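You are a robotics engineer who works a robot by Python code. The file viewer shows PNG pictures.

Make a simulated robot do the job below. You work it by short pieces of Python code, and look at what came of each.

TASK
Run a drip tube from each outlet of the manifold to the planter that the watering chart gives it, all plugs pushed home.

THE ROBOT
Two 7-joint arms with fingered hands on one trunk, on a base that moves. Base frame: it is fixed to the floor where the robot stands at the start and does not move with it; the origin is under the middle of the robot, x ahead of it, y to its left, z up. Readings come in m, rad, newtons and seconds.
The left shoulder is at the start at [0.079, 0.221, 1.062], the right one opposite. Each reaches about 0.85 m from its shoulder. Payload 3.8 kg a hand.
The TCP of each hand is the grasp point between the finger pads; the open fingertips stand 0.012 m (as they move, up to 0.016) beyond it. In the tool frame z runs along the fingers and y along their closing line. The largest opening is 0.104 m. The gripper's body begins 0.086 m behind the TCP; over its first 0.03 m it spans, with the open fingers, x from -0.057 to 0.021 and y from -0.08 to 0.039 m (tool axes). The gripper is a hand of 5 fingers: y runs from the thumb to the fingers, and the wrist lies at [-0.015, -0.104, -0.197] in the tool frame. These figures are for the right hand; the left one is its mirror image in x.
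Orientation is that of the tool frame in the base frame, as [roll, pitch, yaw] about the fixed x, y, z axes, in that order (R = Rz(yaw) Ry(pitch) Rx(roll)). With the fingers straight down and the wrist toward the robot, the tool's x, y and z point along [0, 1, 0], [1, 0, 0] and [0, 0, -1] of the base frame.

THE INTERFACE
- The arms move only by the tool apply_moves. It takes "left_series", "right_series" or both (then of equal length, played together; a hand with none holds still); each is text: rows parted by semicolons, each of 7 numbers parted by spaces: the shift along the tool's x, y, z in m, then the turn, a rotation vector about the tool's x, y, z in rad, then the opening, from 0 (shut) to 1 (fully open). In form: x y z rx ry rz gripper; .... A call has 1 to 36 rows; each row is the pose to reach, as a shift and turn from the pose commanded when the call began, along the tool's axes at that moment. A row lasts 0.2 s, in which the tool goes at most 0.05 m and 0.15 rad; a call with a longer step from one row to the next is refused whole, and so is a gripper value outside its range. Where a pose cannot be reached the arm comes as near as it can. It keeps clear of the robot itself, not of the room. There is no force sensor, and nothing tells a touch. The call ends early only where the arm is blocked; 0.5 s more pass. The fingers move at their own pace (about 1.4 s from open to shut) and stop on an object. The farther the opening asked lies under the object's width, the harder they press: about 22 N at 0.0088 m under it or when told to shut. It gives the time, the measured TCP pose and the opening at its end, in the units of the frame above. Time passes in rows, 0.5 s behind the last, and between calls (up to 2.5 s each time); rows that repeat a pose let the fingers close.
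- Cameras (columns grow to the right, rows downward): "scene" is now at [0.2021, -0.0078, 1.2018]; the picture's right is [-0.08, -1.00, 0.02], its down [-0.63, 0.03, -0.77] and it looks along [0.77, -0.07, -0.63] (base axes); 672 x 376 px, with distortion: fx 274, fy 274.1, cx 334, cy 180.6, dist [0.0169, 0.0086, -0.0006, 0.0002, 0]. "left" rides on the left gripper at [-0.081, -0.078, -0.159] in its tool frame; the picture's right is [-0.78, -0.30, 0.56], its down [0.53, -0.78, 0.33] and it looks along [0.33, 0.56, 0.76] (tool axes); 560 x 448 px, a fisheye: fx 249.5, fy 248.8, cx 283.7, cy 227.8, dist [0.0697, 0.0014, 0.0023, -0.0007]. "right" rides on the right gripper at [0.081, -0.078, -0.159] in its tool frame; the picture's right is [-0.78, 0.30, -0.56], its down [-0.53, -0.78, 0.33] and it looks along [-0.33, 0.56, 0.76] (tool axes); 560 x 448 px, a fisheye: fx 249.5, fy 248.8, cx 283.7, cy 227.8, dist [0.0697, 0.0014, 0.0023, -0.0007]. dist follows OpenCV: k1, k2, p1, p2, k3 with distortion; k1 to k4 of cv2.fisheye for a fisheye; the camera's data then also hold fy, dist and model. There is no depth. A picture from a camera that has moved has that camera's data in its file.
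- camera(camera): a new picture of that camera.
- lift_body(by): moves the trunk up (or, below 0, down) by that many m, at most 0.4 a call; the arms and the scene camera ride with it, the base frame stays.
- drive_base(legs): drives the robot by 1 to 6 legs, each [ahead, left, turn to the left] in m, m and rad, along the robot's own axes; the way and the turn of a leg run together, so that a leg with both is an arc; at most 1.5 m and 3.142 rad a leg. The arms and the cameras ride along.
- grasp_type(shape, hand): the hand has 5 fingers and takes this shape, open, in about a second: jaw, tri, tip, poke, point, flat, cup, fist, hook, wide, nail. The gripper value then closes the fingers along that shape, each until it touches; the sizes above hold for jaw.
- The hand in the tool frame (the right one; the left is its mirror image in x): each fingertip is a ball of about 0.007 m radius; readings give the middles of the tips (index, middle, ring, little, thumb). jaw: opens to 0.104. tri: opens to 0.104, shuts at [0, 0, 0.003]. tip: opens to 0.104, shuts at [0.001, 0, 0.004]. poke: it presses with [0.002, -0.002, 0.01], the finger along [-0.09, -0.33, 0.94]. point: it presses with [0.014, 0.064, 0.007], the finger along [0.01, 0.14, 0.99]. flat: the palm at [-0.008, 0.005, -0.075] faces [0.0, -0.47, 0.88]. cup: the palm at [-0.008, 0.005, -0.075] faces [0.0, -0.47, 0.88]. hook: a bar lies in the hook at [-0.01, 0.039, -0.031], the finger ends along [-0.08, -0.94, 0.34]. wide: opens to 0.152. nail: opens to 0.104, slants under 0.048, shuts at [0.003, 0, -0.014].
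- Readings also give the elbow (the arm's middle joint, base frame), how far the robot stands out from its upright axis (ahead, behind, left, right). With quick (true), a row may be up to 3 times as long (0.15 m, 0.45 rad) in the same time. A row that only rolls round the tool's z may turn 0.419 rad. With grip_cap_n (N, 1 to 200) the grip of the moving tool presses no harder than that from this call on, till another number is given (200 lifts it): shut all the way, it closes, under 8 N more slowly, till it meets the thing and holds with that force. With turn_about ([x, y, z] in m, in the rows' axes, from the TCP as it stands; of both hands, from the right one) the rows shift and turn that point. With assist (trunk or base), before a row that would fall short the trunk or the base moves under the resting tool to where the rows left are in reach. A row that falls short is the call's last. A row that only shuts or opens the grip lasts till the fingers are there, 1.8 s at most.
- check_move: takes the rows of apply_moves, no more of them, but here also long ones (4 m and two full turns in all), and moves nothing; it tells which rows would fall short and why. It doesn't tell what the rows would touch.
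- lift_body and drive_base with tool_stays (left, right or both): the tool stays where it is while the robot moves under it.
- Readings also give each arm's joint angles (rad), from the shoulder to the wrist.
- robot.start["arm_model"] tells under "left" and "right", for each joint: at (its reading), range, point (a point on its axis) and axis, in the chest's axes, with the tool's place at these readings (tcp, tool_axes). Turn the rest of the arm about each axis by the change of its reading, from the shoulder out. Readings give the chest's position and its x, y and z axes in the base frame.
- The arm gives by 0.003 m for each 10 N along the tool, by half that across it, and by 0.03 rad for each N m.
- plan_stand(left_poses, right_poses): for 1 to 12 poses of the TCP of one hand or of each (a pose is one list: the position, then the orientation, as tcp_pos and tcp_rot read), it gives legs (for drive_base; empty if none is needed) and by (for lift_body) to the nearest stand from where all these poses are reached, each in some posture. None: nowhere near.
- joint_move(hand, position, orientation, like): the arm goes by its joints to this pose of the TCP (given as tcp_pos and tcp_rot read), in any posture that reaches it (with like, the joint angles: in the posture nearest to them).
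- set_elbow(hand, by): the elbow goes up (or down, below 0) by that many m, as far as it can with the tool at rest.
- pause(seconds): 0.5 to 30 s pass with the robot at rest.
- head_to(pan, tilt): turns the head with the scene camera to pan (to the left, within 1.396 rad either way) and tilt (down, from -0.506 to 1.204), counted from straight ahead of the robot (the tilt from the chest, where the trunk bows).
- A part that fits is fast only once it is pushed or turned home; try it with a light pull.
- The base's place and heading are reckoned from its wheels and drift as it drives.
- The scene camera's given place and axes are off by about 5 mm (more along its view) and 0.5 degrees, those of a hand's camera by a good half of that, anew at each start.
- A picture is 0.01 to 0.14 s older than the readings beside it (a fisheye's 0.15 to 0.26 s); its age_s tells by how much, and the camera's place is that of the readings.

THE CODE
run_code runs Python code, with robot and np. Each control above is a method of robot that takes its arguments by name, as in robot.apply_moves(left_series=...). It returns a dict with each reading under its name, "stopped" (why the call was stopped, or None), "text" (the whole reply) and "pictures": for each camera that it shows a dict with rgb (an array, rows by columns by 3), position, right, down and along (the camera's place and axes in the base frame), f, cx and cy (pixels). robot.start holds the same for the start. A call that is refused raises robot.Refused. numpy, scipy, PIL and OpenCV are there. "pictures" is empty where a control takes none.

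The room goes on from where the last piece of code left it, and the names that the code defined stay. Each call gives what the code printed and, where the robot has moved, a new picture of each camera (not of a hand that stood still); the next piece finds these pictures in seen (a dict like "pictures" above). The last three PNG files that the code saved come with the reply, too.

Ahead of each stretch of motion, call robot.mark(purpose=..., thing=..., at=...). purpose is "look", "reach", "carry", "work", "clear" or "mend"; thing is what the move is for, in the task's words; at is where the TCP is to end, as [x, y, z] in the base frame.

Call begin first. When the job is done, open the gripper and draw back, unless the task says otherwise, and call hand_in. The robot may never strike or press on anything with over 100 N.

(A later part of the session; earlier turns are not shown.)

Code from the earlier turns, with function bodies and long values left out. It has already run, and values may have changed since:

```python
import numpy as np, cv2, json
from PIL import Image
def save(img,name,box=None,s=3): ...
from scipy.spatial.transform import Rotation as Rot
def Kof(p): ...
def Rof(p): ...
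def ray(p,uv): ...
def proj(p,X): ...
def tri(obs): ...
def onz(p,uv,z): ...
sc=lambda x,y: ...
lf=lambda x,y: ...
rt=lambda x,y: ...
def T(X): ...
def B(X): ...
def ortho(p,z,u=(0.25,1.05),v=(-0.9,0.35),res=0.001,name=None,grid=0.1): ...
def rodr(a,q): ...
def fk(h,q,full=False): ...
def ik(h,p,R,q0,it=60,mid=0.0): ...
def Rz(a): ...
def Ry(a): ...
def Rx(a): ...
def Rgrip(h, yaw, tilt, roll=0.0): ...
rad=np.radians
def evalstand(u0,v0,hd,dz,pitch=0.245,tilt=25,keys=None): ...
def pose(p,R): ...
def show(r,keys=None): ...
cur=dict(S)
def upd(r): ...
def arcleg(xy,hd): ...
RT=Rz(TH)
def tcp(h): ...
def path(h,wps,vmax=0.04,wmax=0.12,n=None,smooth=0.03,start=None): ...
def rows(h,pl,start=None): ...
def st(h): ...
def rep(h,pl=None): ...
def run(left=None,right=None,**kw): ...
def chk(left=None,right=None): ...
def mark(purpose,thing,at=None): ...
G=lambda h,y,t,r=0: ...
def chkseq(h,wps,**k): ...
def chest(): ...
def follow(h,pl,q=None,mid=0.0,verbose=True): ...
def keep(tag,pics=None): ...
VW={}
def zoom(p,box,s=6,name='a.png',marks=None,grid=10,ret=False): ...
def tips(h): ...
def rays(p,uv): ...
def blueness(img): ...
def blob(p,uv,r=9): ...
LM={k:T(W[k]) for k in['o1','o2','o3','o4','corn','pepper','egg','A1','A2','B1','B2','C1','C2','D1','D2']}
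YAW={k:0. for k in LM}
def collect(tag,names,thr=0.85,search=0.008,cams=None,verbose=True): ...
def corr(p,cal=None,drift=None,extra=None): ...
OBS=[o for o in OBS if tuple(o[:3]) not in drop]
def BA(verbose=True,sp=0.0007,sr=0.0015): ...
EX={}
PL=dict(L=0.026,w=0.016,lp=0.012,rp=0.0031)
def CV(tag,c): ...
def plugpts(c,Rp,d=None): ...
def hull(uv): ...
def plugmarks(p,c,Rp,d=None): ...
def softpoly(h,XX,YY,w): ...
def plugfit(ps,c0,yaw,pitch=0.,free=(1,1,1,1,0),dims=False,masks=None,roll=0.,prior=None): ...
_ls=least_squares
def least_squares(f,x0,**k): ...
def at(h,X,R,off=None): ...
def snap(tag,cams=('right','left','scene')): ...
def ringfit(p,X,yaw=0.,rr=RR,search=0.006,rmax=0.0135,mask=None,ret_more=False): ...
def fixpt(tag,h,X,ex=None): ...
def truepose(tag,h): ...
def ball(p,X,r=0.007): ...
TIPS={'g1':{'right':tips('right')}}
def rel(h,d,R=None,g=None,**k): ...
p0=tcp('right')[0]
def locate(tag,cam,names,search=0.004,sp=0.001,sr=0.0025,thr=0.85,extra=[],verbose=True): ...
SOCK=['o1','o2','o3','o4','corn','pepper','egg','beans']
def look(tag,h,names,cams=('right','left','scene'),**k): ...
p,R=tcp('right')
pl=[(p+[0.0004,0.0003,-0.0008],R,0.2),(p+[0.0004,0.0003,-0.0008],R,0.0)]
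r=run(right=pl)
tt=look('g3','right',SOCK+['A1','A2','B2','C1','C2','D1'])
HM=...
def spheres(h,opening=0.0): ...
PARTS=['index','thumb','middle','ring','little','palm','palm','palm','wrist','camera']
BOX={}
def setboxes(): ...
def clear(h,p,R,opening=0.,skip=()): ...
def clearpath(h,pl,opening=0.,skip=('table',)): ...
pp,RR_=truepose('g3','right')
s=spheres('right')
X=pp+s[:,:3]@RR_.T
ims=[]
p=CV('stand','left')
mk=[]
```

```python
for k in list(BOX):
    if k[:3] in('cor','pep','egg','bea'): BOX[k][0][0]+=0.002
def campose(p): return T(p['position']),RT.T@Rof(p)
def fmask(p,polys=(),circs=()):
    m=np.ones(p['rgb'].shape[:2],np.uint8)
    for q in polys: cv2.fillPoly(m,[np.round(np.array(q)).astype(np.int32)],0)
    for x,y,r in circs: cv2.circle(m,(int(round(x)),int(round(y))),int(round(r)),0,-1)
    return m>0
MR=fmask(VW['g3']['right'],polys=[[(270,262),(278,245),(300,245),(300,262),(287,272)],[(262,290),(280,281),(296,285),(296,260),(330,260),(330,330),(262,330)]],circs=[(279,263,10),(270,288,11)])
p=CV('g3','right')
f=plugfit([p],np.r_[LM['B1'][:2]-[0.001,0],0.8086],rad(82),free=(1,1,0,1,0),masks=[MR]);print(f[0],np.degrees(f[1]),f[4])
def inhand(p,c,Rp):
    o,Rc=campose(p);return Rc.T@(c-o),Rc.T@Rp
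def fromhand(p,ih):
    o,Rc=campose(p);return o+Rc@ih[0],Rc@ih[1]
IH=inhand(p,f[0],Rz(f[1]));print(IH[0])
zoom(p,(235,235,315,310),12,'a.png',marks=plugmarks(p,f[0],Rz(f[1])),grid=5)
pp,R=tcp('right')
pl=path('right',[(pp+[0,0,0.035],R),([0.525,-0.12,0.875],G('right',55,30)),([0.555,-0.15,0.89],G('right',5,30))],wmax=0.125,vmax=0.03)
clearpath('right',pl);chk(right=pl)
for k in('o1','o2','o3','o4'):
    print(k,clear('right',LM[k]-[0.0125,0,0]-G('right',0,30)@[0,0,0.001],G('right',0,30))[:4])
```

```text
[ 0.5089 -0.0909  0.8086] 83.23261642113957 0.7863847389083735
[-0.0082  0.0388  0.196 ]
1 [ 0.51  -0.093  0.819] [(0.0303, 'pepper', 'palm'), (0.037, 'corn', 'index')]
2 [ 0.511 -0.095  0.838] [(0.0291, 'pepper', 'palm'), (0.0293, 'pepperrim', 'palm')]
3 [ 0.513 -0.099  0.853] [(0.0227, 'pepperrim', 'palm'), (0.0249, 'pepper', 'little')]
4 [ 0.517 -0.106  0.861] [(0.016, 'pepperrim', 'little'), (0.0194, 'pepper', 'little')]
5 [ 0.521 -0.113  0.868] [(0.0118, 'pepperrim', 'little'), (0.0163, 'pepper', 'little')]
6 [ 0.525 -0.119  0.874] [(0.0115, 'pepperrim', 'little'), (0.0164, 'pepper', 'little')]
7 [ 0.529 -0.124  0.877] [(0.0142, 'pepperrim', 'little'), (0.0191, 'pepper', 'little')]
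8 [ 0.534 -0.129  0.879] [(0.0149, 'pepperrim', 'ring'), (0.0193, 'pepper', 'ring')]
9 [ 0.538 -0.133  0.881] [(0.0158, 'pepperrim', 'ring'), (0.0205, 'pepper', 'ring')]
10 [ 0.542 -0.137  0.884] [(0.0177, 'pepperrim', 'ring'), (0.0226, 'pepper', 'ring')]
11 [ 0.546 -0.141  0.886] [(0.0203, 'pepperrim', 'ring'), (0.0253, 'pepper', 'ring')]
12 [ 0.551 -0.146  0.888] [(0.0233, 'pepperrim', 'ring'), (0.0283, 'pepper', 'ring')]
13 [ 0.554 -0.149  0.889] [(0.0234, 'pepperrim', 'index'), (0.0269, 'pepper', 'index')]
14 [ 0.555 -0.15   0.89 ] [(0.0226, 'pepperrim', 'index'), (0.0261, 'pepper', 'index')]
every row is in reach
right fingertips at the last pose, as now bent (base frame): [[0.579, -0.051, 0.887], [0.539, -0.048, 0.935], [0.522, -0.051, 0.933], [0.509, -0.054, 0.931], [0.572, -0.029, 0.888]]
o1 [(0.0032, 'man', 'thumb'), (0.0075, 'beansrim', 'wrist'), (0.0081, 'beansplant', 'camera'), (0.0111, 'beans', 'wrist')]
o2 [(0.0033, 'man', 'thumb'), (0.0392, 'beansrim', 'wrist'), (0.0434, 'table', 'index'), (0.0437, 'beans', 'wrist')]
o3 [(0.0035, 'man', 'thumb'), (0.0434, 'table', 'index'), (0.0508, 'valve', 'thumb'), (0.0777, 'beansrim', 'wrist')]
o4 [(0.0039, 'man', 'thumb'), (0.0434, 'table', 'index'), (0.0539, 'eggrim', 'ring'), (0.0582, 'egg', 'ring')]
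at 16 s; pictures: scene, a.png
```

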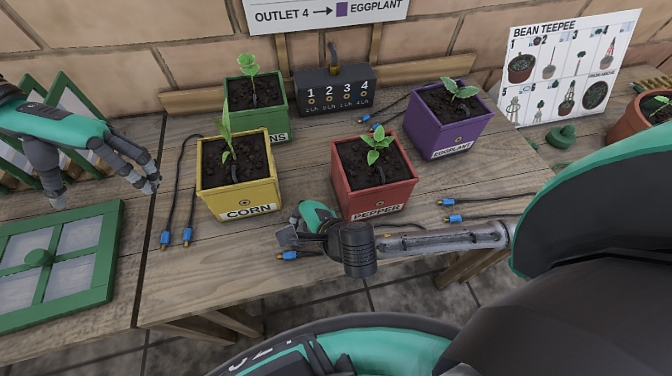

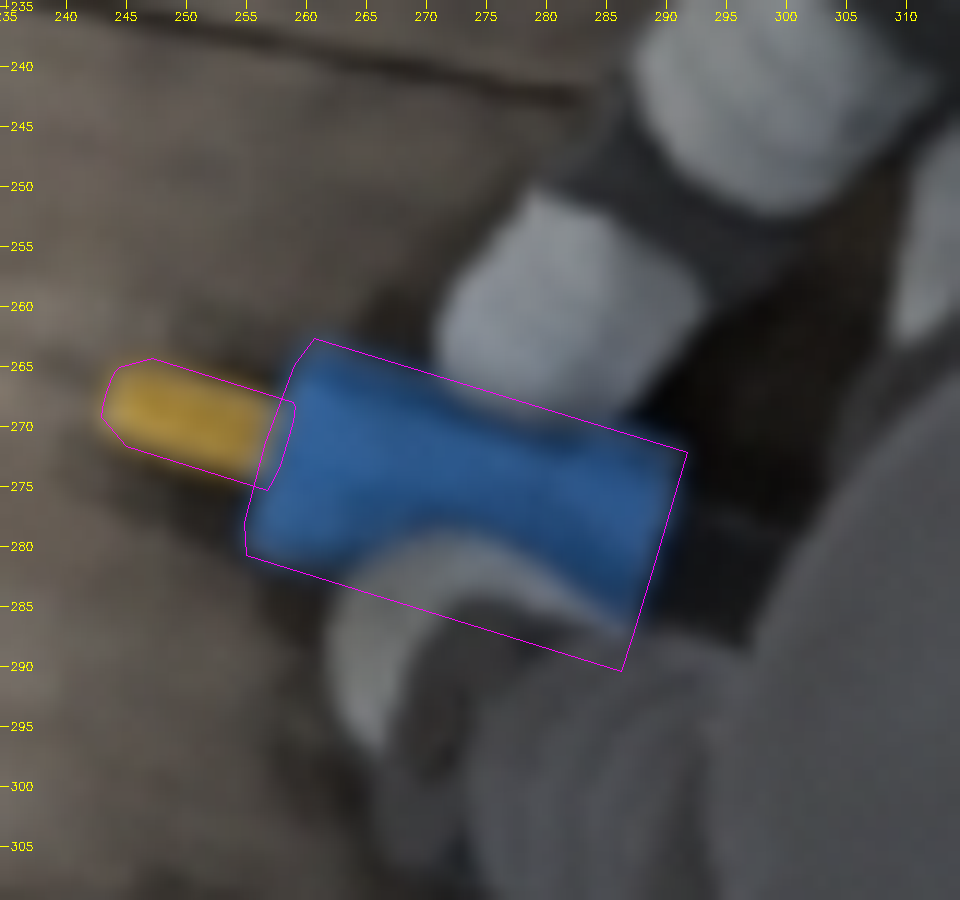

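```python
pl=path('right',[(pp+[0,0,0.04],R),([0.522,-0.108,0.88],G('right',55,30)),([0.555,-0.15,0.895],G('right',3,30,8))],wmax=0.125,vmax=0.03)
print(min(clear('right',p_,R_,0,('table',))[0] for p_,R_,g in pl))
mark('carry','drip tube',pl[-1][0]);r=run(right=pl);show(r,['right_fingertips'])
tt=look('c1','right',SOCK+['A1','A2','C1','C2','D1','D2'],search=0.006);print(tt[[0,4]])
def ihview(tag,h,ih,name='a.png',cams=('right','left','scene'),half=(45,30,25),size=600,extra=None):
    c,Rp=fromhand(CV(tag,h),ih);ims=[]
    for cam,hf in zip(cams,half):
        p=CV(tag,cam);u=np.round(proj(p,B(c+0.008*Rp[:,0]))).astype(int);s=size//(2*hf)
        im=zoom(p,(u[0]-hf,u[1]-hf,u[0]+hf,u[1]+hf),s,marks=plugmarks(p,c,Rp)+(extra(p) if extra else []),ret=True);ims.append(cv2.resize(im,(size,size)))
    Image.fromarray(np.hstack(ims)).save(name);return c,Rp
c,Rp=ihview('c1','right',IH);print(c,Rp[:,0])
```

```text
(0.0179, 'pepperrim', 'index')
right t=19.7 p=[ 0.5556 -0.1521  0.8942] gap=0.0000 q=[0.002, 0.031, -0.67, 2.114, -0.787, -2.005, 2.211] err=[ 0.5663 -2.0754 -0.8   ] rerr=[-0.0029 -0.0009 -0.0017]
right_fingertips [[0.0013, 0.0046, 0.004], [-0.0091, -0.0024, -0.0589], [-0.0251, -0.0044, -0.0659], [-0.0373, -0.0045, -0.0707], [-0.0019, -0.0033, 0.0019]]
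c1 right  o1(-0.3,-0.6|0.99) o2(-0.2,-0.6|0.99) o3(-0.3,-0.5|0.98) o4(-0.4,-0.7|0.99) C2(-0.4,-1.2) D1(-0.6,-0.9) D2(-0.6,-1.0)
 ex [-0.6948  0.3361 -0.1244  2.5173  0.5911 -1.6748] res [0.  0.1 0.1 0.1 0.1 0.2 0.2]
c1 left  o4(0.7,-0.3|0.95) A2(0.8,0.3) D1(0.2,-0.1) D2(0.0,-0.6)
 ex [ 0.7475 -0.6678 -0.2081  0.4361 -0.3041  1.5754] res [0.3 0.2 0.2 0.5]
c1 scene  o1(0.1,-0.0|0.98) o2(0.1,-0.1|0.96) o3(0.0,-0.0|0.97) o4(0.0,-0.2|0.96) pepper(0.1,0.0|0.87) egg(0.2,-0.1|0.92) A1(0.2,-0.0) A2(0.1,0.0) C1(0.0,0.1) C2(0.2,-0.3) D1(0.1,-0.1) D2(-0.1,-0.8)
 ex [ 0.1394 -0.0385  0.0329  0.6459  0.4209 -0.273 ] res [0.1 0.  0.1 0.  0.1 0.1 0.  0.  0.2 0.2 0.  0.7]
[[ 0.5582 -0.1552  0.8905]
 [ 0.554  -0.1476  0.8918]]
[ 0.5587 -0.1493  0.8904] [ 0.9979  0.0651 -0.007 ]
at 20 s; pictures: scene, right, a.png
```

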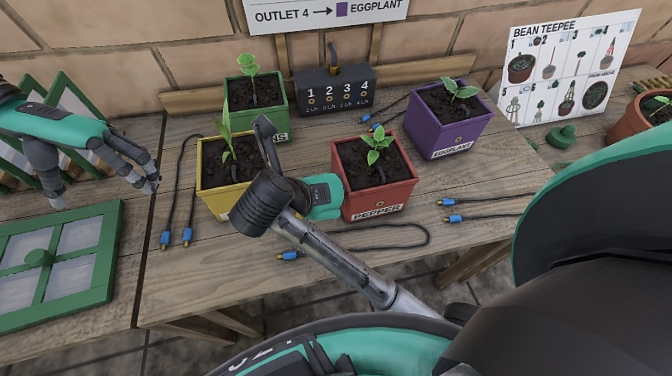

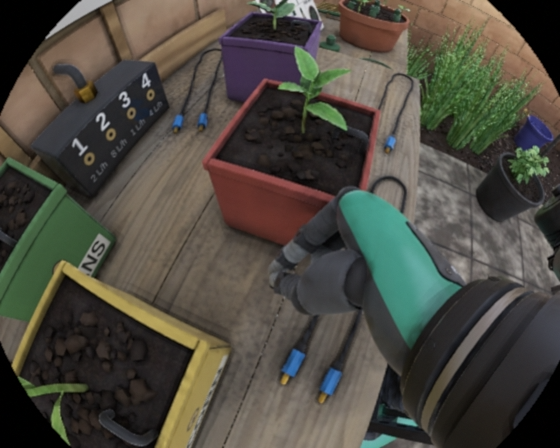

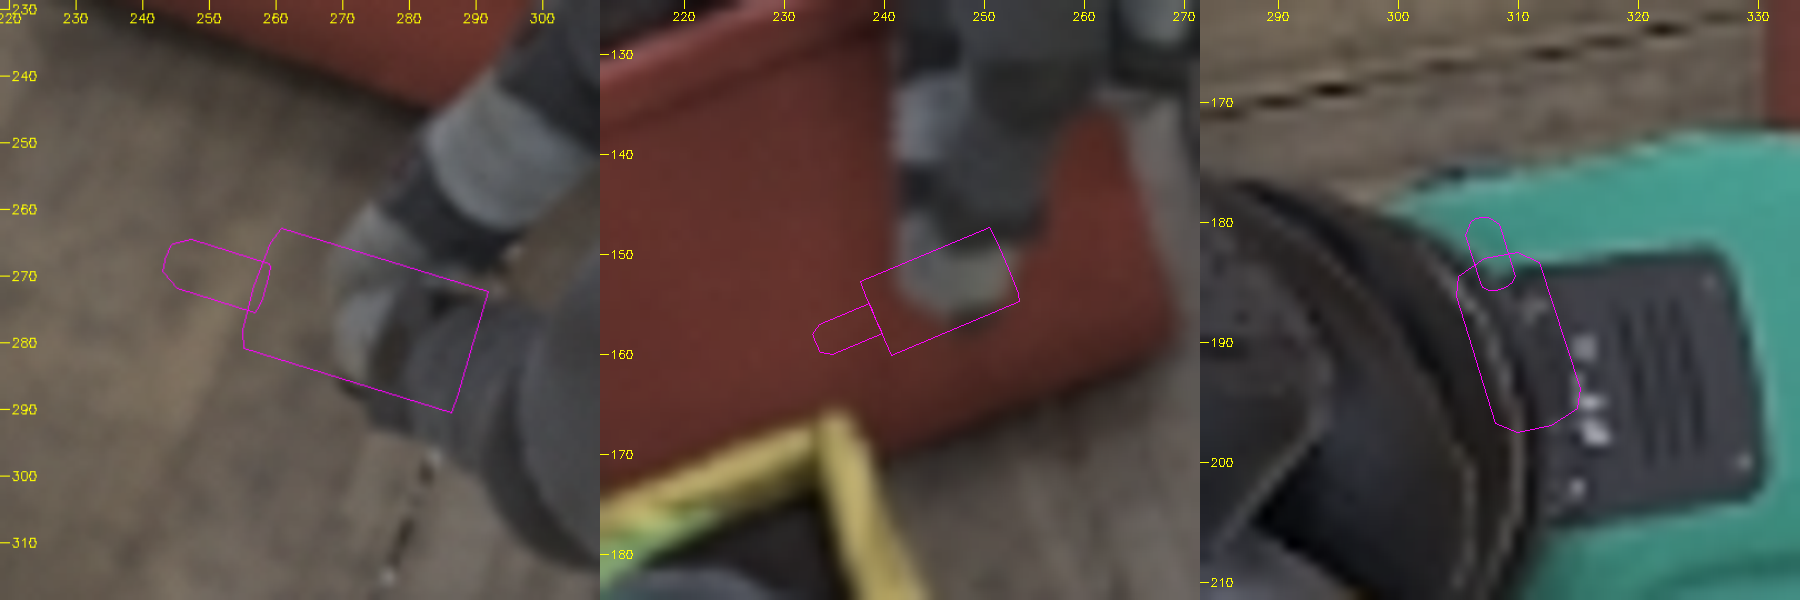

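```python
p=CV('c1','right')
fa=plugfit([p],np.r_[0.508,-0.091,0.8086],rad(82),free=(1,1,0,1,0));fb=plugfit([p],LM['B2'],rad(82),free=(1,1,0,1,0))
print(fa[0],np.degrees(fa[1]),fb[0],np.degrees(fb[1]),LM['B2'])
tt=fixpt('c1','right',TIPS['c1']['right'])
pl_=CV('c1','left')
Image.fromarray(np.hstack([zoom(p,(260,320,360,410),9,marks=plugmarks(p,fa[0],Rz(fa[1]))+plugmarks(p,fb[0],Rz(fb[1])),ret=True),zoom(pl_,(225,120,315,210),9,marks=[ball(pl_,tt[0]),ball(pl_,tt[4])]+plugmarks(pl_,fa[0],Rz(fa[1])),ret=True)])).save('a.png')
Image.fromarray(np.hstack([zoom(VW[t]['left'],(255,150,320,215),10,ret=True) for t in('g2','g3')])).save('b.png')
Image.fromarray(np.hstack([zoom(VW[t]['right'],(240,225,330,325),7,ret=True) for t in('g2','g3','c1')])).save('c.png')
```

```text
[ 0.508  -0.091   0.8086] 82.0019013651365 [ 0.4685 -0.0832  0.8088] 81.98162194589575 [ 0.4674 -0.085   0.8088]
at 20 s; pictures: a.png, b.png, c.png
```

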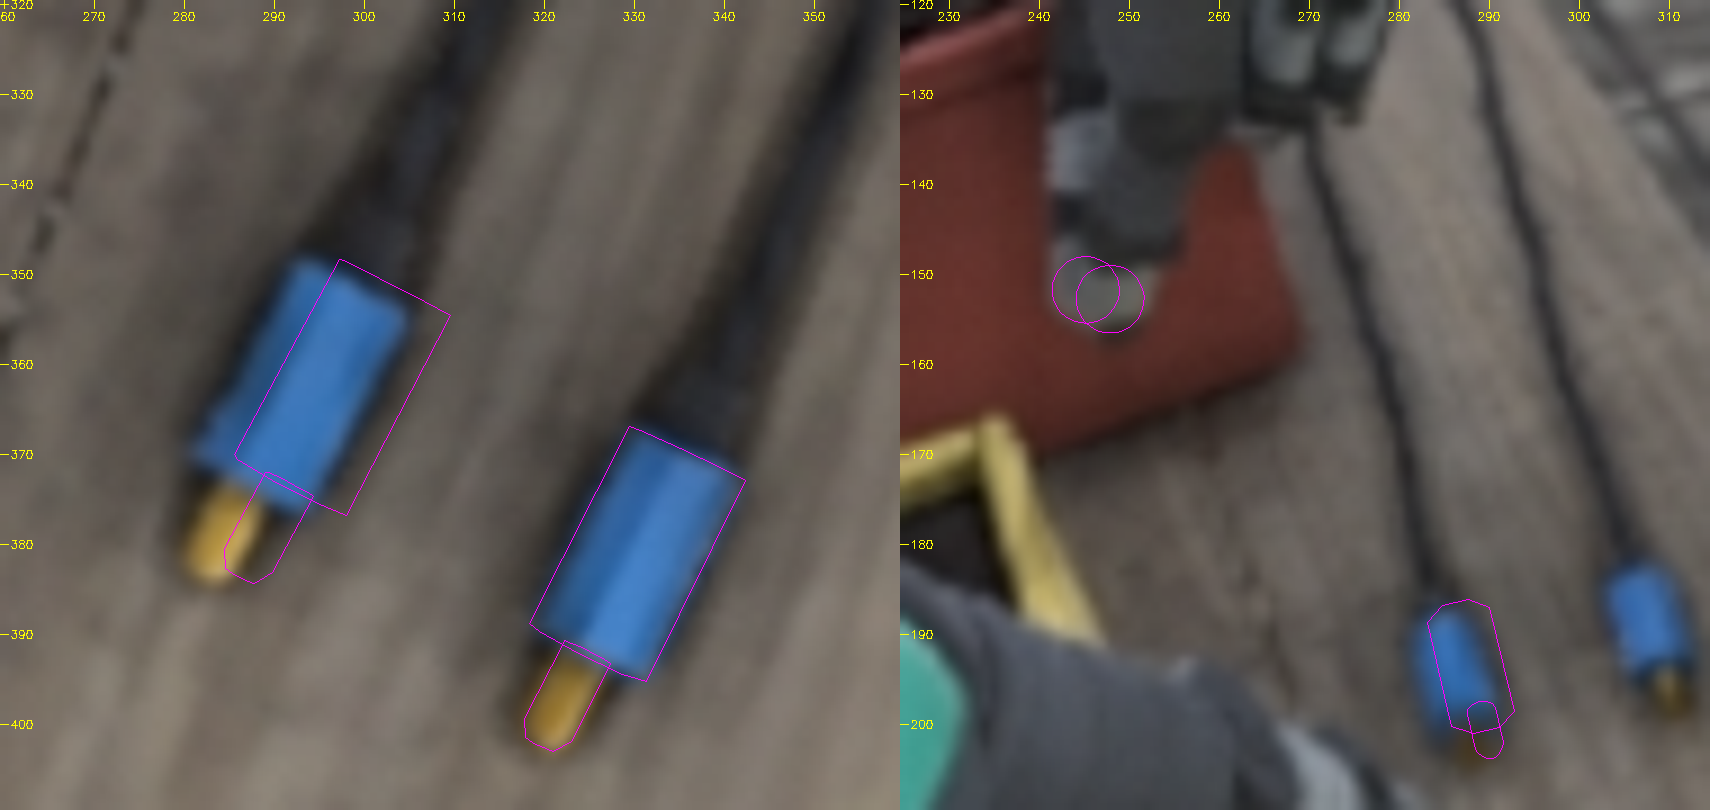

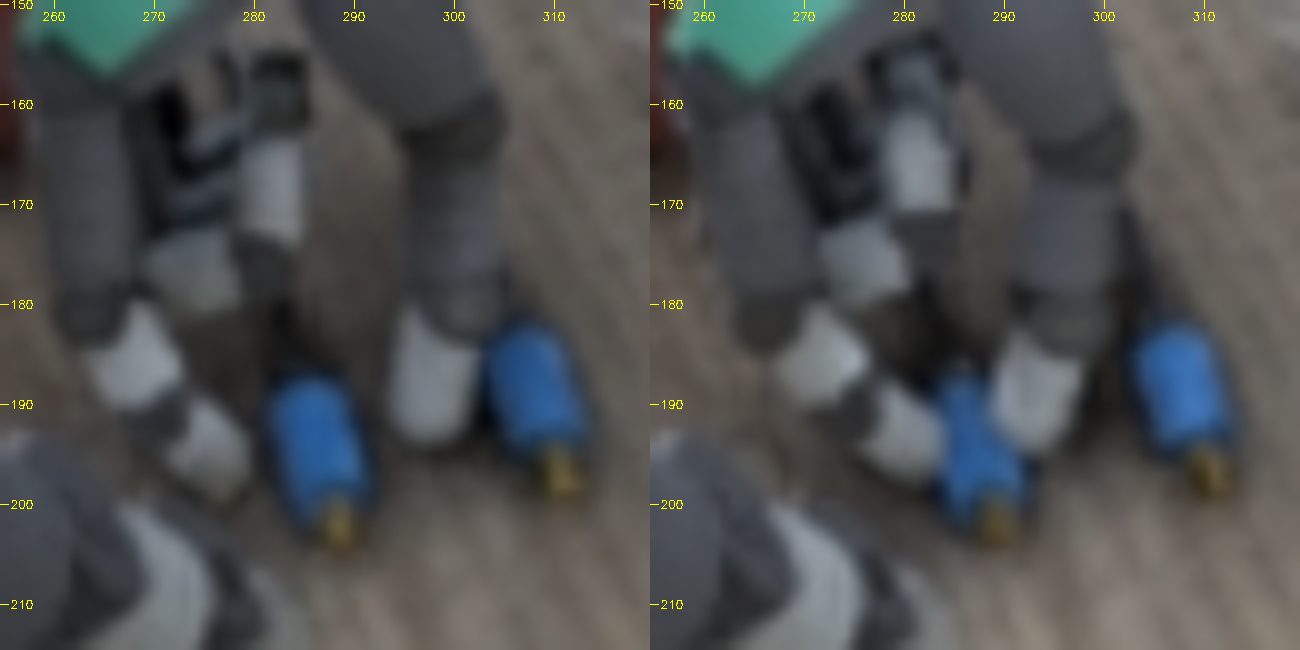

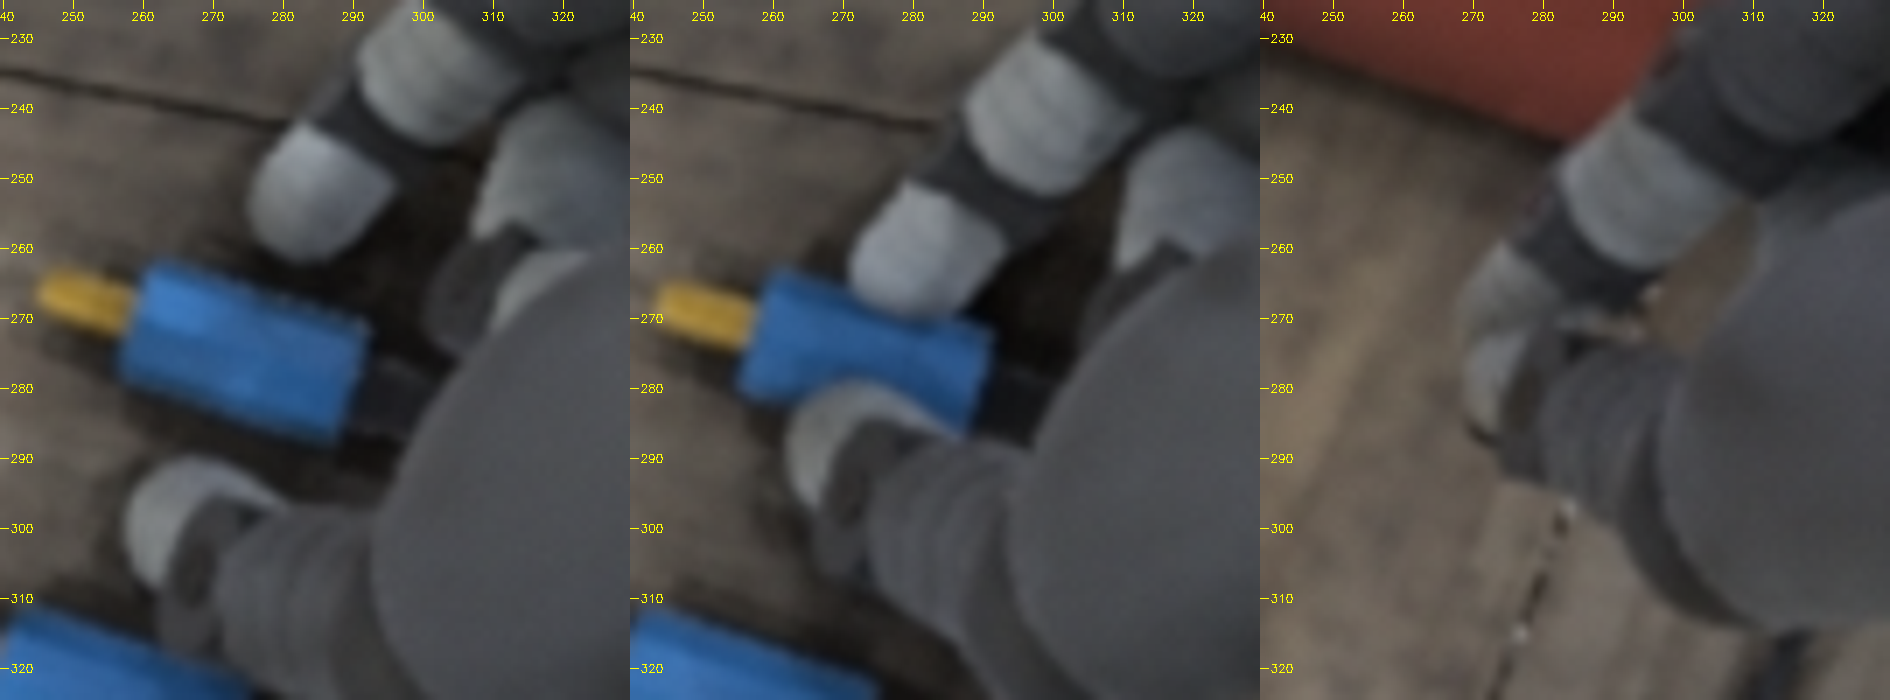

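```python
def plugpts(c,Rp,d=None):
    d=d or PL;n=d.get('n',6);a=np.arange(n)*2*np.pi/n+(0 if n==6 else np.pi/n);r=d['w']/2/np.cos(np.pi/n)
    body=np.array([[s*d['L']/2,r*np.cos(t),r*np.sin(t)] for s in(-1,1) for t in a]);a=np.arange(12)*np.pi/6
    pin=np.array([[x,k*d['rp']*np.cos(t),k*d['rp']*np.sin(t)] for x,k in((d['L']/2,1),(d['L']/2+d['lp']-0.002,1),(d['L']/2+d['lp'],0.6)) for t in a])
    return c+body@Rp.T,c+pin@Rp.T
def hull(uv):
    i=cv2.convexHull(uv.astype(np.float32),returnPoints=False)[:,0];h=uv[i];return np.r_[h,h[:1]]
def least_squares(f,x0,**k):
    if 'x_scale' in k: return _ls(f,x0,**k)
    if k.get('jac')=='3-point': k['diff_step']=0.05
    x0=np.array(x0,float);s=_ls(lambda z:f(z-1+x0),np.ones(len(x0)),**k);s.x=s.x-1+x0;return s
for tag,k in(('h1','B2'),('c1','B2'),('g1','B2')):
    for n in(6,8):
        PL['n']=n;_pp=plugpts
        def plugpts(c,Rp,d=None,_f=_pp,n=n): return _f(c,Rp,dict(d or PL,n=n))
        f=plugfit([CV(tag,'right')],LM[k]+([0.001,0.0015,0] if tag=='c1' else 0),rad(82),free=(1,1,0,1,0),dims=True);plugpts=_pp
        print(tag,n,f[0],'%.1f'%np.degrees(f[1]),{a:round(b*1e3,2) for a,b in f[3].items()},'%.3f'%f[4])
PL['n']=6
ims=[]
for tag,c,k in(('h1','right','B2'),('g1','right','B2'),('g2','right','B1'),('g3','right','B1'),('c1','right','B2'),('c1','right','B1'),('h1','left','A2'),('g3','right','A2')):
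    p=CV(tag,c);u=np.round(proj(p,B(LM[k]))).astype(int);im=zoom(p,(u[0]-30,u[1]-30,u[0]+30,u[1]+30),7,ret=True,grid=0)
    ims.append(np.clip((im.astype(float)-20)*1.5,0,255).astype(np.uint8))
Image.fromarray(np.vstack([np.hstack(ims[:4]),np.hstack(ims[4:])])).save('a.png')
```

```text
h1 6 [ 0.4675 -0.0848  0.8088] 82.2 {'L': np.float64(26.58), 'w': np.float64(12.39), 'lp': np.float64(12.1), 'rp': np.float64(3.06)} 0.953
h1 8 [ 0.4674 -0.0848  0.8088] 82.1 {'L': np.float64(26.49), 'w': np.float64(13.74), 'lp': np.float64(12.15), 'rp': np.float64(3.07)} 0.978
c1 6 [ 0.4683 -0.0833  0.8088] 82.3 {'L': np.float64(26.42), 'w': np.float64(12.65), 'lp': np.float64(12.33), 'rp': np.float64(3.24)} 0.964
c1 8 [ 0.4684 -0.0833  0.8088] 82.4 {'L': np.float64(26.38), 'w': np.float64(13.07), 'lp': np.float64(12.35), 'rp': np.float64(3.21)} 0.961
g1 6 [ 0.4674 -0.0849  0.8088] 82.6 {'L': np.float64(26.23), 'w': np.float64(12.3), 'lp': np.float64(12.02), 'rp': np.float64(3.0)} 0.877
g1 8 [ 0.4673 -0.0849  0.8088] 82.4 {'L': np.float64(26.16), 'w': np.float64(13.31), 'lp': np.float64(12.09), 'rp': np.float64(2.99)} 0.886
at 20 s; pictures: a.png
```

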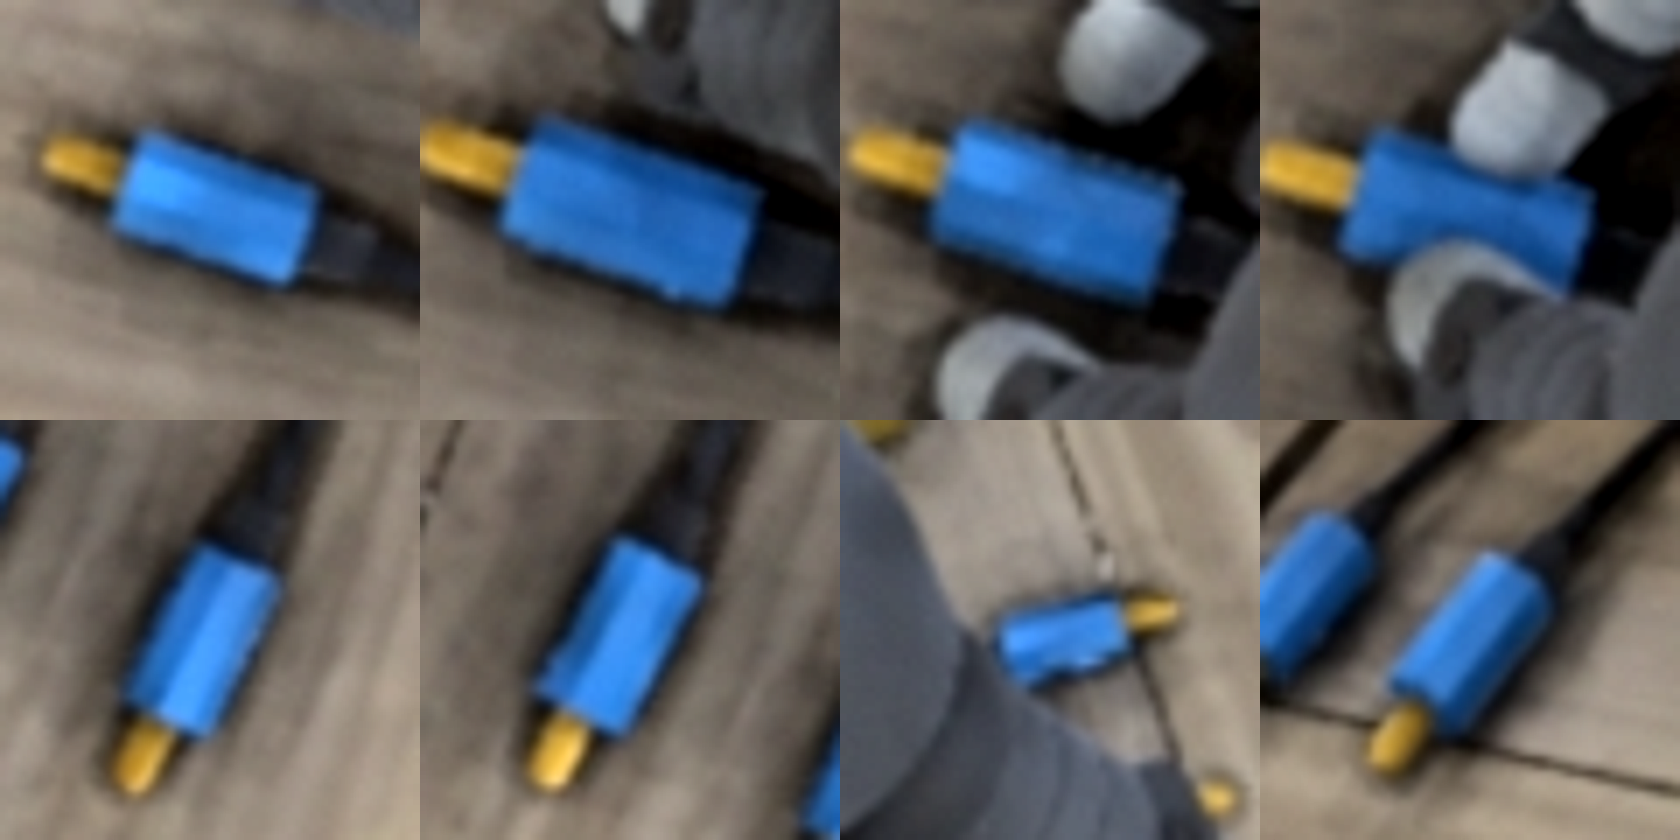

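```python
PL.update(n=8,w=0.0137,L=0.0262,lp=0.012,rp=0.003)
fa=plugfit([CV('c1','right')],np.r_[0.512,-0.090,0.8086],rad(82),free=(1,1,0,1,0));print(fa[0],np.degrees(fa[1]))
fl=plugfit([CV('c1','left')],np.r_[0.511,-0.091,0.8086],rad(82),free=(1,1,0,1,0));fl2=plugfit([CV('c1','left')],LM['B2'],rad(82),free=(1,1,0,1,0));print(fl[0],np.degrees(fl[1]),fl[0]-fl2[0]+LM['B2'],fa[0]-fb[0]+LM['B2'])
OBS[:]=[o for o in OBS if not(o[0]=='c1' and o[1]=='scene' and o[2]=='D2')]
LM['B1b']=np.r_[(fa[0]-fb[0]+LM['B2'])[:2],0.8086]
Rg=G('right',82,30)
pl=path('right',[([0.522,-0.108,0.88],G('right',55,30),0.27),([0.512,-0.094,0.853],Rg),(at('right',LM['B1b']+[0,-0.001,0.012],Rg),Rg)],wmax=0.125,vmax=0.03)
mark('mend','drip tube',pl[-1][0]);r=run(right=pl);show(r,['right_fingertips'])
tt=look('g4','right',SOCK+['A1','A2','B2','C1','C2','D1'],search=0.006);print(tt[[0,4]])
f=plugfit([CV('g4','right')],LM['B1b'],rad(82),free=(1,1,0,1,0),masks=[fmask(VW['g4']['right'],circs=[(267,300,12),(283,253,10),(320,300,27)])]);print(f[0],np.degrees(f[1]),tt[[0,4]].mean(0)-f[0])
ims=[]
for c,box,s in(('right',(240,235,310,320),10),('left',(255,160,325,245),10)):
    p=CV('g4',c);ims.append(zoom(p,box,s,marks=plugmarks(p,f[0],Rz(f[1]))+[ball(p,tt[0]),ball(p,tt[4])],ret=True,grid=5))
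Image.fromarray(np.hstack(ims)).save('a.png')
```

```text
[ 0.5122 -0.0895  0.8086] 82.25286759729137
[ 0.5123 -0.0901  0.8086] 82.73294831398802 [ 0.5111 -0.0904  0.8086] [ 0.511  -0.0913  0.8086]
right t=23.1 p=[ 0.5106 -0.0932  0.8225] gap=0.0280 q=[-0.059, 0.721, -0.824, 2.244, -0.232, -1.023, 1.663] err=[ 0.7724  0.2102 -1.2079] rerr=[ 0.0044 -0.0001 -0.0008]
right_fingertips [[0.0003, 0.0206, 0.004], [-0.0084, -0.0037, -0.0478], [-0.0253, -0.0073, -0.0547], [-0.0374, -0.0082, -0.0622], [-0.0009, -0.0219, 0.0031]]
g4 right  o1(-0.7,0.6|0.99) o2(-0.8,0.6|0.99) o3(-0.8,0.6|0.99) corn(-0.1,1.5|0.96) A1(-0.0,1.5) A2(0.3,1.4) B2(-0.0,0.8)
 ex [ 0.1328  0.0816  1.1616  0.9124 -0.8898 -2.258 ] res [0.1 0.  0.  0.1 0.1 0.2 0.1]
g4 left  o4(0.6,-0.4|0.95) A2(0.6,0.3) B2(0.0,-0.7) C2(0.0,-0.2) D1(0.1,-0.2)
 ex [ 0.2146 -0.1561 -0.2691  0.6919 -0.8159  0.8714] res [0.3 0.5 0.4 0.3 0.2]
g4 scene  o1(0.1,0.0|0.98) o2(0.1,-0.0|0.96) o3(0.0,0.0|0.97) o4(0.1,-0.1|0.96) corn(0.1,-0.0|0.86) pepper(0.1,0.0|0.86) egg(0.2,-0.1|0.91) A1(0.2,0.0) A2(0.1,-0.0) B2(-0.1,0.2) C1(0.1,0.0) C2(0.2,-0.3) D1(0.3,-0.1)
 ex [ 0.1444 -0.1181 -0.0628  0.6671  0.1502  0.0008] res [0.  0.  0.1 0.1 0.  0.1 0.  0.1 0.1 0.2 0.1 0.3 0.2]
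[[ 0.5317 -0.0938  0.8205]
 [ 0.4894 -0.0893  0.8206]]
[ 0.5112 -0.091   0.8086] 82.64997341625646 [-0.0007 -0.0005  0.0119]
at 23 s; pictures: scene, right, a.png
```

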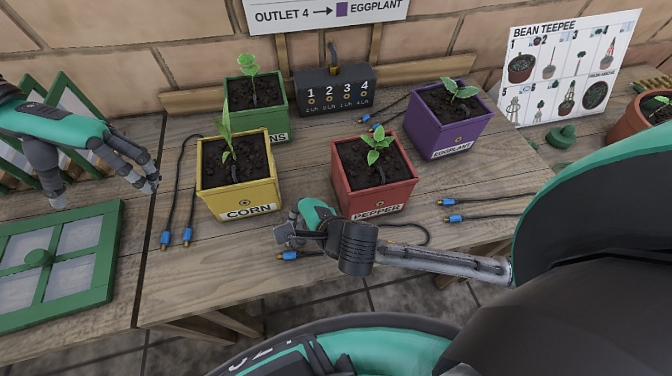

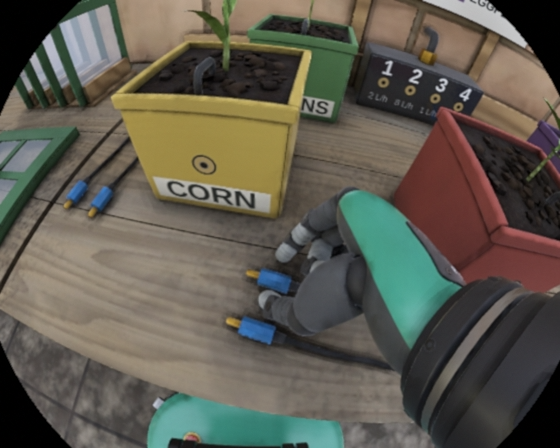

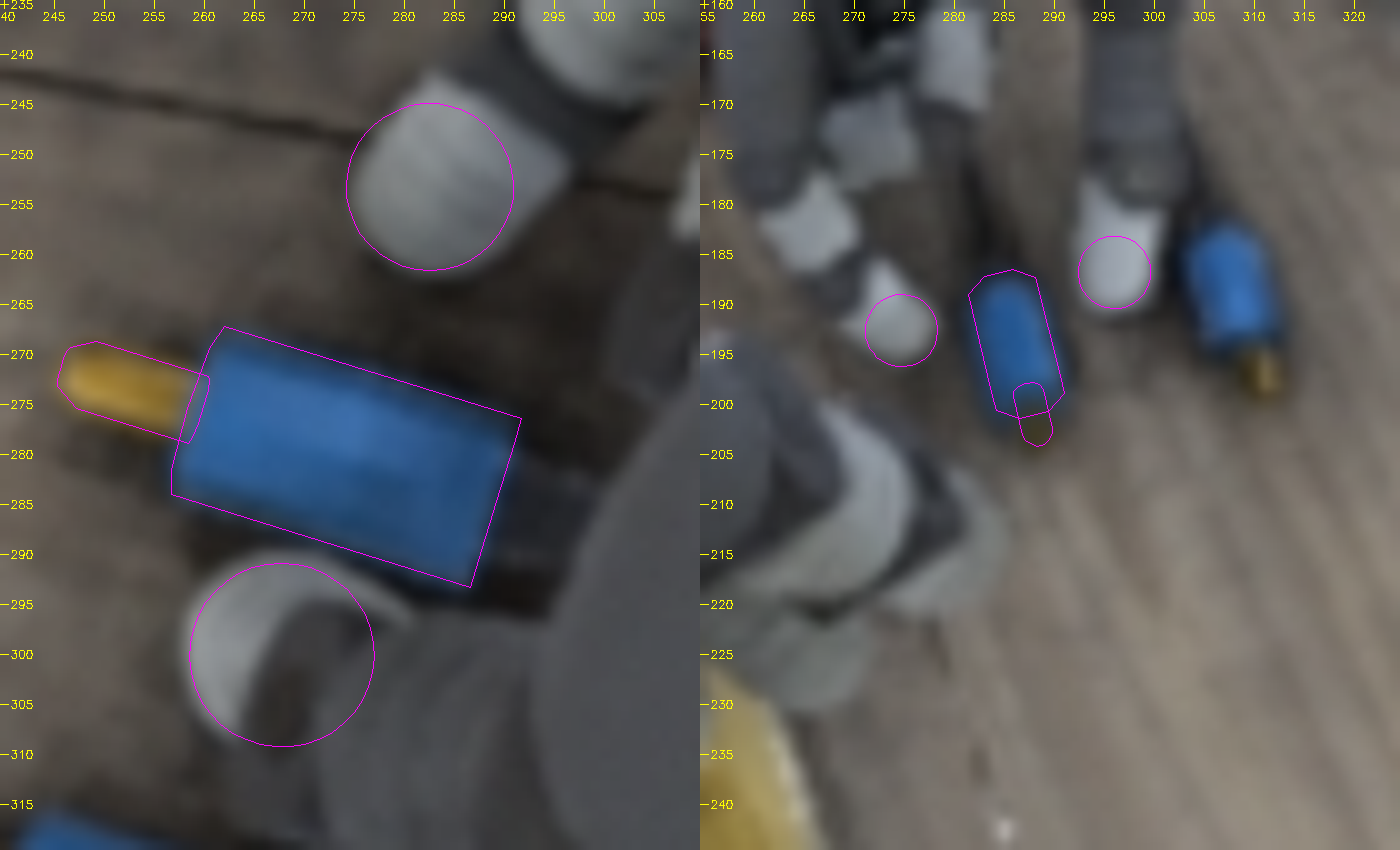

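```python
ft0=np.array(cur['right_fingertips'])
pl=rel('right',[0.0002,-0.0005,-0.0135],vmax=0.008)
mark('mend','drip tube',pl[-1][0]);r=run(right=pl);print((np.array(cur['right_fingertips'])-ft0)*1000)
tt=look('g5','right',SOCK+['A1','A2','B2'],cams=('right','left'),search=0.004);print(tt[[0,4]],tt[[0,4]].mean(0)-f[0]);print(campose(CV('g5','right'))[0]-campose(CV('g4','right'))[0],campose(CV('g5','right'))[0]-campose(CV('g3','right'))[0])
ims=[]
for c,box,s in(('right',(240,235,310,320),10),('left',(255,160,325,245),10)):
    p=CV('g5',c);ims.append(zoom(p,box,s,marks=plugmarks(p,f[0],Rz(f[1]))+[ball(p,tt[0]),ball(p,tt[4])],ret=True,grid=5))
Image.fromarray(np.hstack(ims)).save('a.png')
```

```text
right t=24.2 p=[ 0.5089 -0.0945  0.8114] gap=0.0284 q=[-0.056, 0.724, -0.84, 2.215, -0.246, -0.993, 1.686] err=[-1.8834 -0.7986  2.4   ] rerr=[ 0.004  -0.0006  0.001 ]
[[0.  0.  0. ]
 [0.  0.  0. ]
 [0.  0.  0. ]
 [0.  0.  0. ]
 [0.8 0.2 0. ]]
g5 right  o1(-0.7,-0.1|0.99) o2(-0.8,-0.1|0.99) o3(-0.8,-0.2|0.98) corn(-0.0,-0.7|0.95) A1(0.2,-0.2) A2(0.3,-0.5) B2(-0.9,-1.6)
 ex [-1.1341 -0.8964  0.292   0.1694 -0.7459 -0.4224] res [0.  0.  0.  0.2 0.3 0.1 0.3]
g5 left  o4(0.4,0.3|0.95) A2(-0.0,1.5) B2(-0.7,0.5)
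 ex [-0.5521 -0.7293  0.2166 -1.6148  0.1914  1.3896] res [0.2 0.5 0.8]
[[ 0.5285 -0.0957  0.8085]
 [ 0.4865 -0.0906  0.809 ]] [-0.0037 -0.0022  0.0001]
[-0.0005 -0.0015 -0.0108] [-0.0005  0.0001  0.0004]
at 24 s; pictures: scene, right, a.png
```

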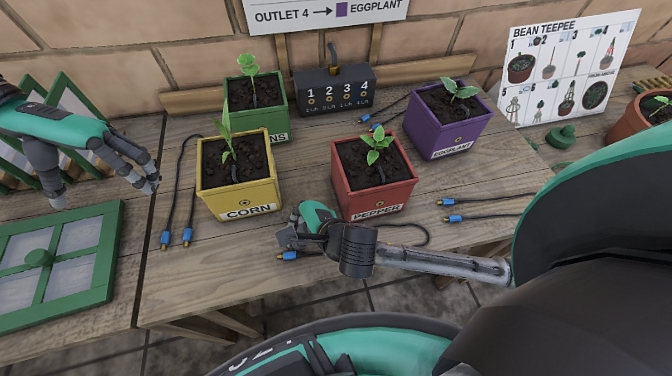

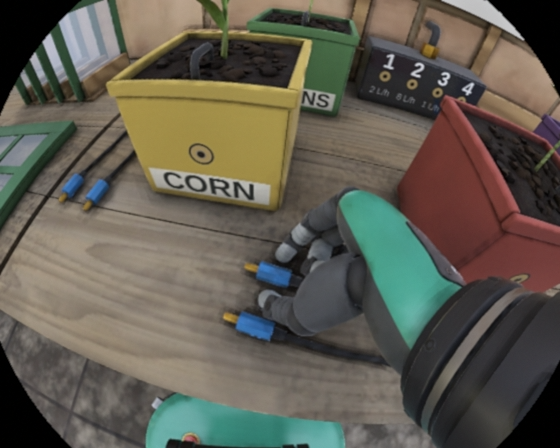

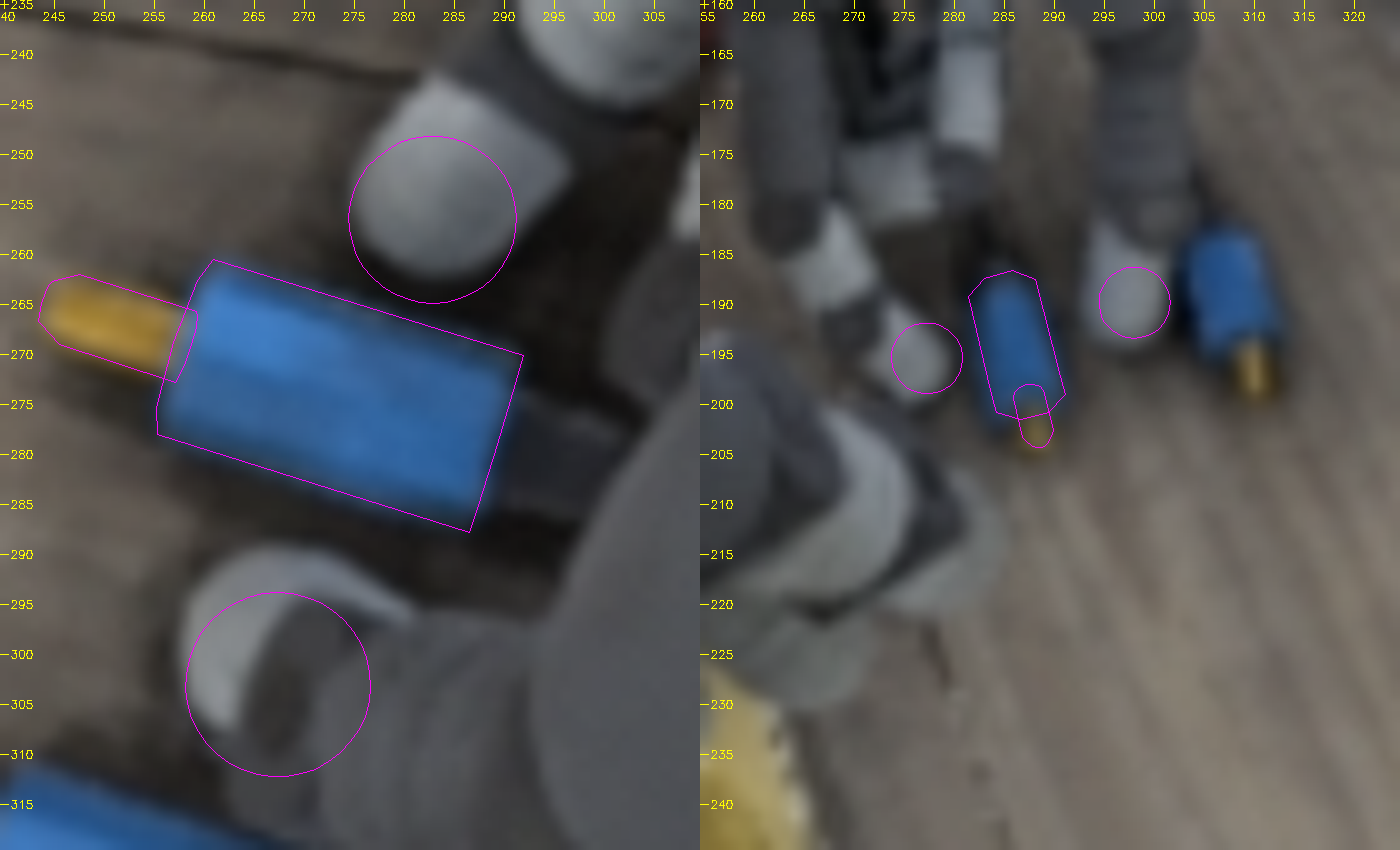

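```python
# fixed camera-to-tool relation, averaged over all pictures
def mount(h):
    ps=[];Rs=[]
    for t in VW:
        p=VW[t].get(h)
        if p is None or 'tcp' not in p: continue
        pp,R=p['tcp'];o,Rc=campose(corr(p));ps.append(Rc.T@(pp-o));Rs.append(Rc.T@R)
    return np.mean(ps,0),Rot.from_matrix(np.array(Rs)).mean().as_matrix(),np.std(ps,0)
MT={h:mount(h) for h in('left','right')};print(MT['right'][0],MT['right'][2])
def truepose(tag,h): return fromhand(CV(tag,h),MT[h])
FT={}
def look(tag,h,names,cams=('right','left','scene'),**k):
    snap(tag,cams);FT[tag]={x:np.array(cur[x+'_fingertips']) for x in('left','right')}
    for c in cams: locate(tag,c,names,**k)
    p,R=truepose(tag,h);return p+FT[tag][h]@R.T
p,R=tcp('right');q=p+[0,0,0.001]
pl=[(q,R,0.22),(q,R,0.0),(q,R,0.0),(q,R,0.0)]
mark('mend','drip tube',q);r=run(right=pl,grip_cap_n=6);show(r,['right_fingertips'])
tt=look('g6','right',SOCK+['A1','A2','B2'],cams=('right','left'),search=0.004,verbose=False);print(tt[[0,4]],tt[[0,4]].mean(0)-f[0])
def two(tag,tt,c,Rp,name='a.png'):
    ims=[]
    for cam,box,s in(('right',(235,235,310,320),10),('left',(250,150,325,235),10)):
        p=CV(tag,cam);ims.append(zoom(p,box,s,marks=plugmarks(p,c,Rp)+[ball(p,tt[0]),ball(p,tt[4])],ret=True,grid=5))
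    Image.fromarray(np.hstack(ims)).save(name)
two('g6',tt,f[0],Rz(f[1]))
```

```text
[-0.0044  0.0365  0.1934] [0.0007 0.0011 0.0005]
right t=26.4 p=[ 0.509  -0.0944  0.8111] gap=0.0184 q=[-0.058, 0.724, -0.84, 2.215, -0.25, -0.995, 1.688] err=[ 0.0194  0.0981 -1.3   ] rerr=[-0.0022 -0.0016 -0.0041]
right_fingertips [[0.0008, 0.013, 0.0032], [-0.008, -0.0027, -0.0581], [-0.0246, -0.006, -0.064], [-0.0366, -0.0059, -0.0696], [-0.0001, -0.0121, 0.0018]]
[[ 0.5231 -0.0941  0.8098]
 [ 0.4981 -0.092   0.8105]] [-0.0006 -0.002   0.0015]
at 26 s; pictures: scene, right, a.png
```

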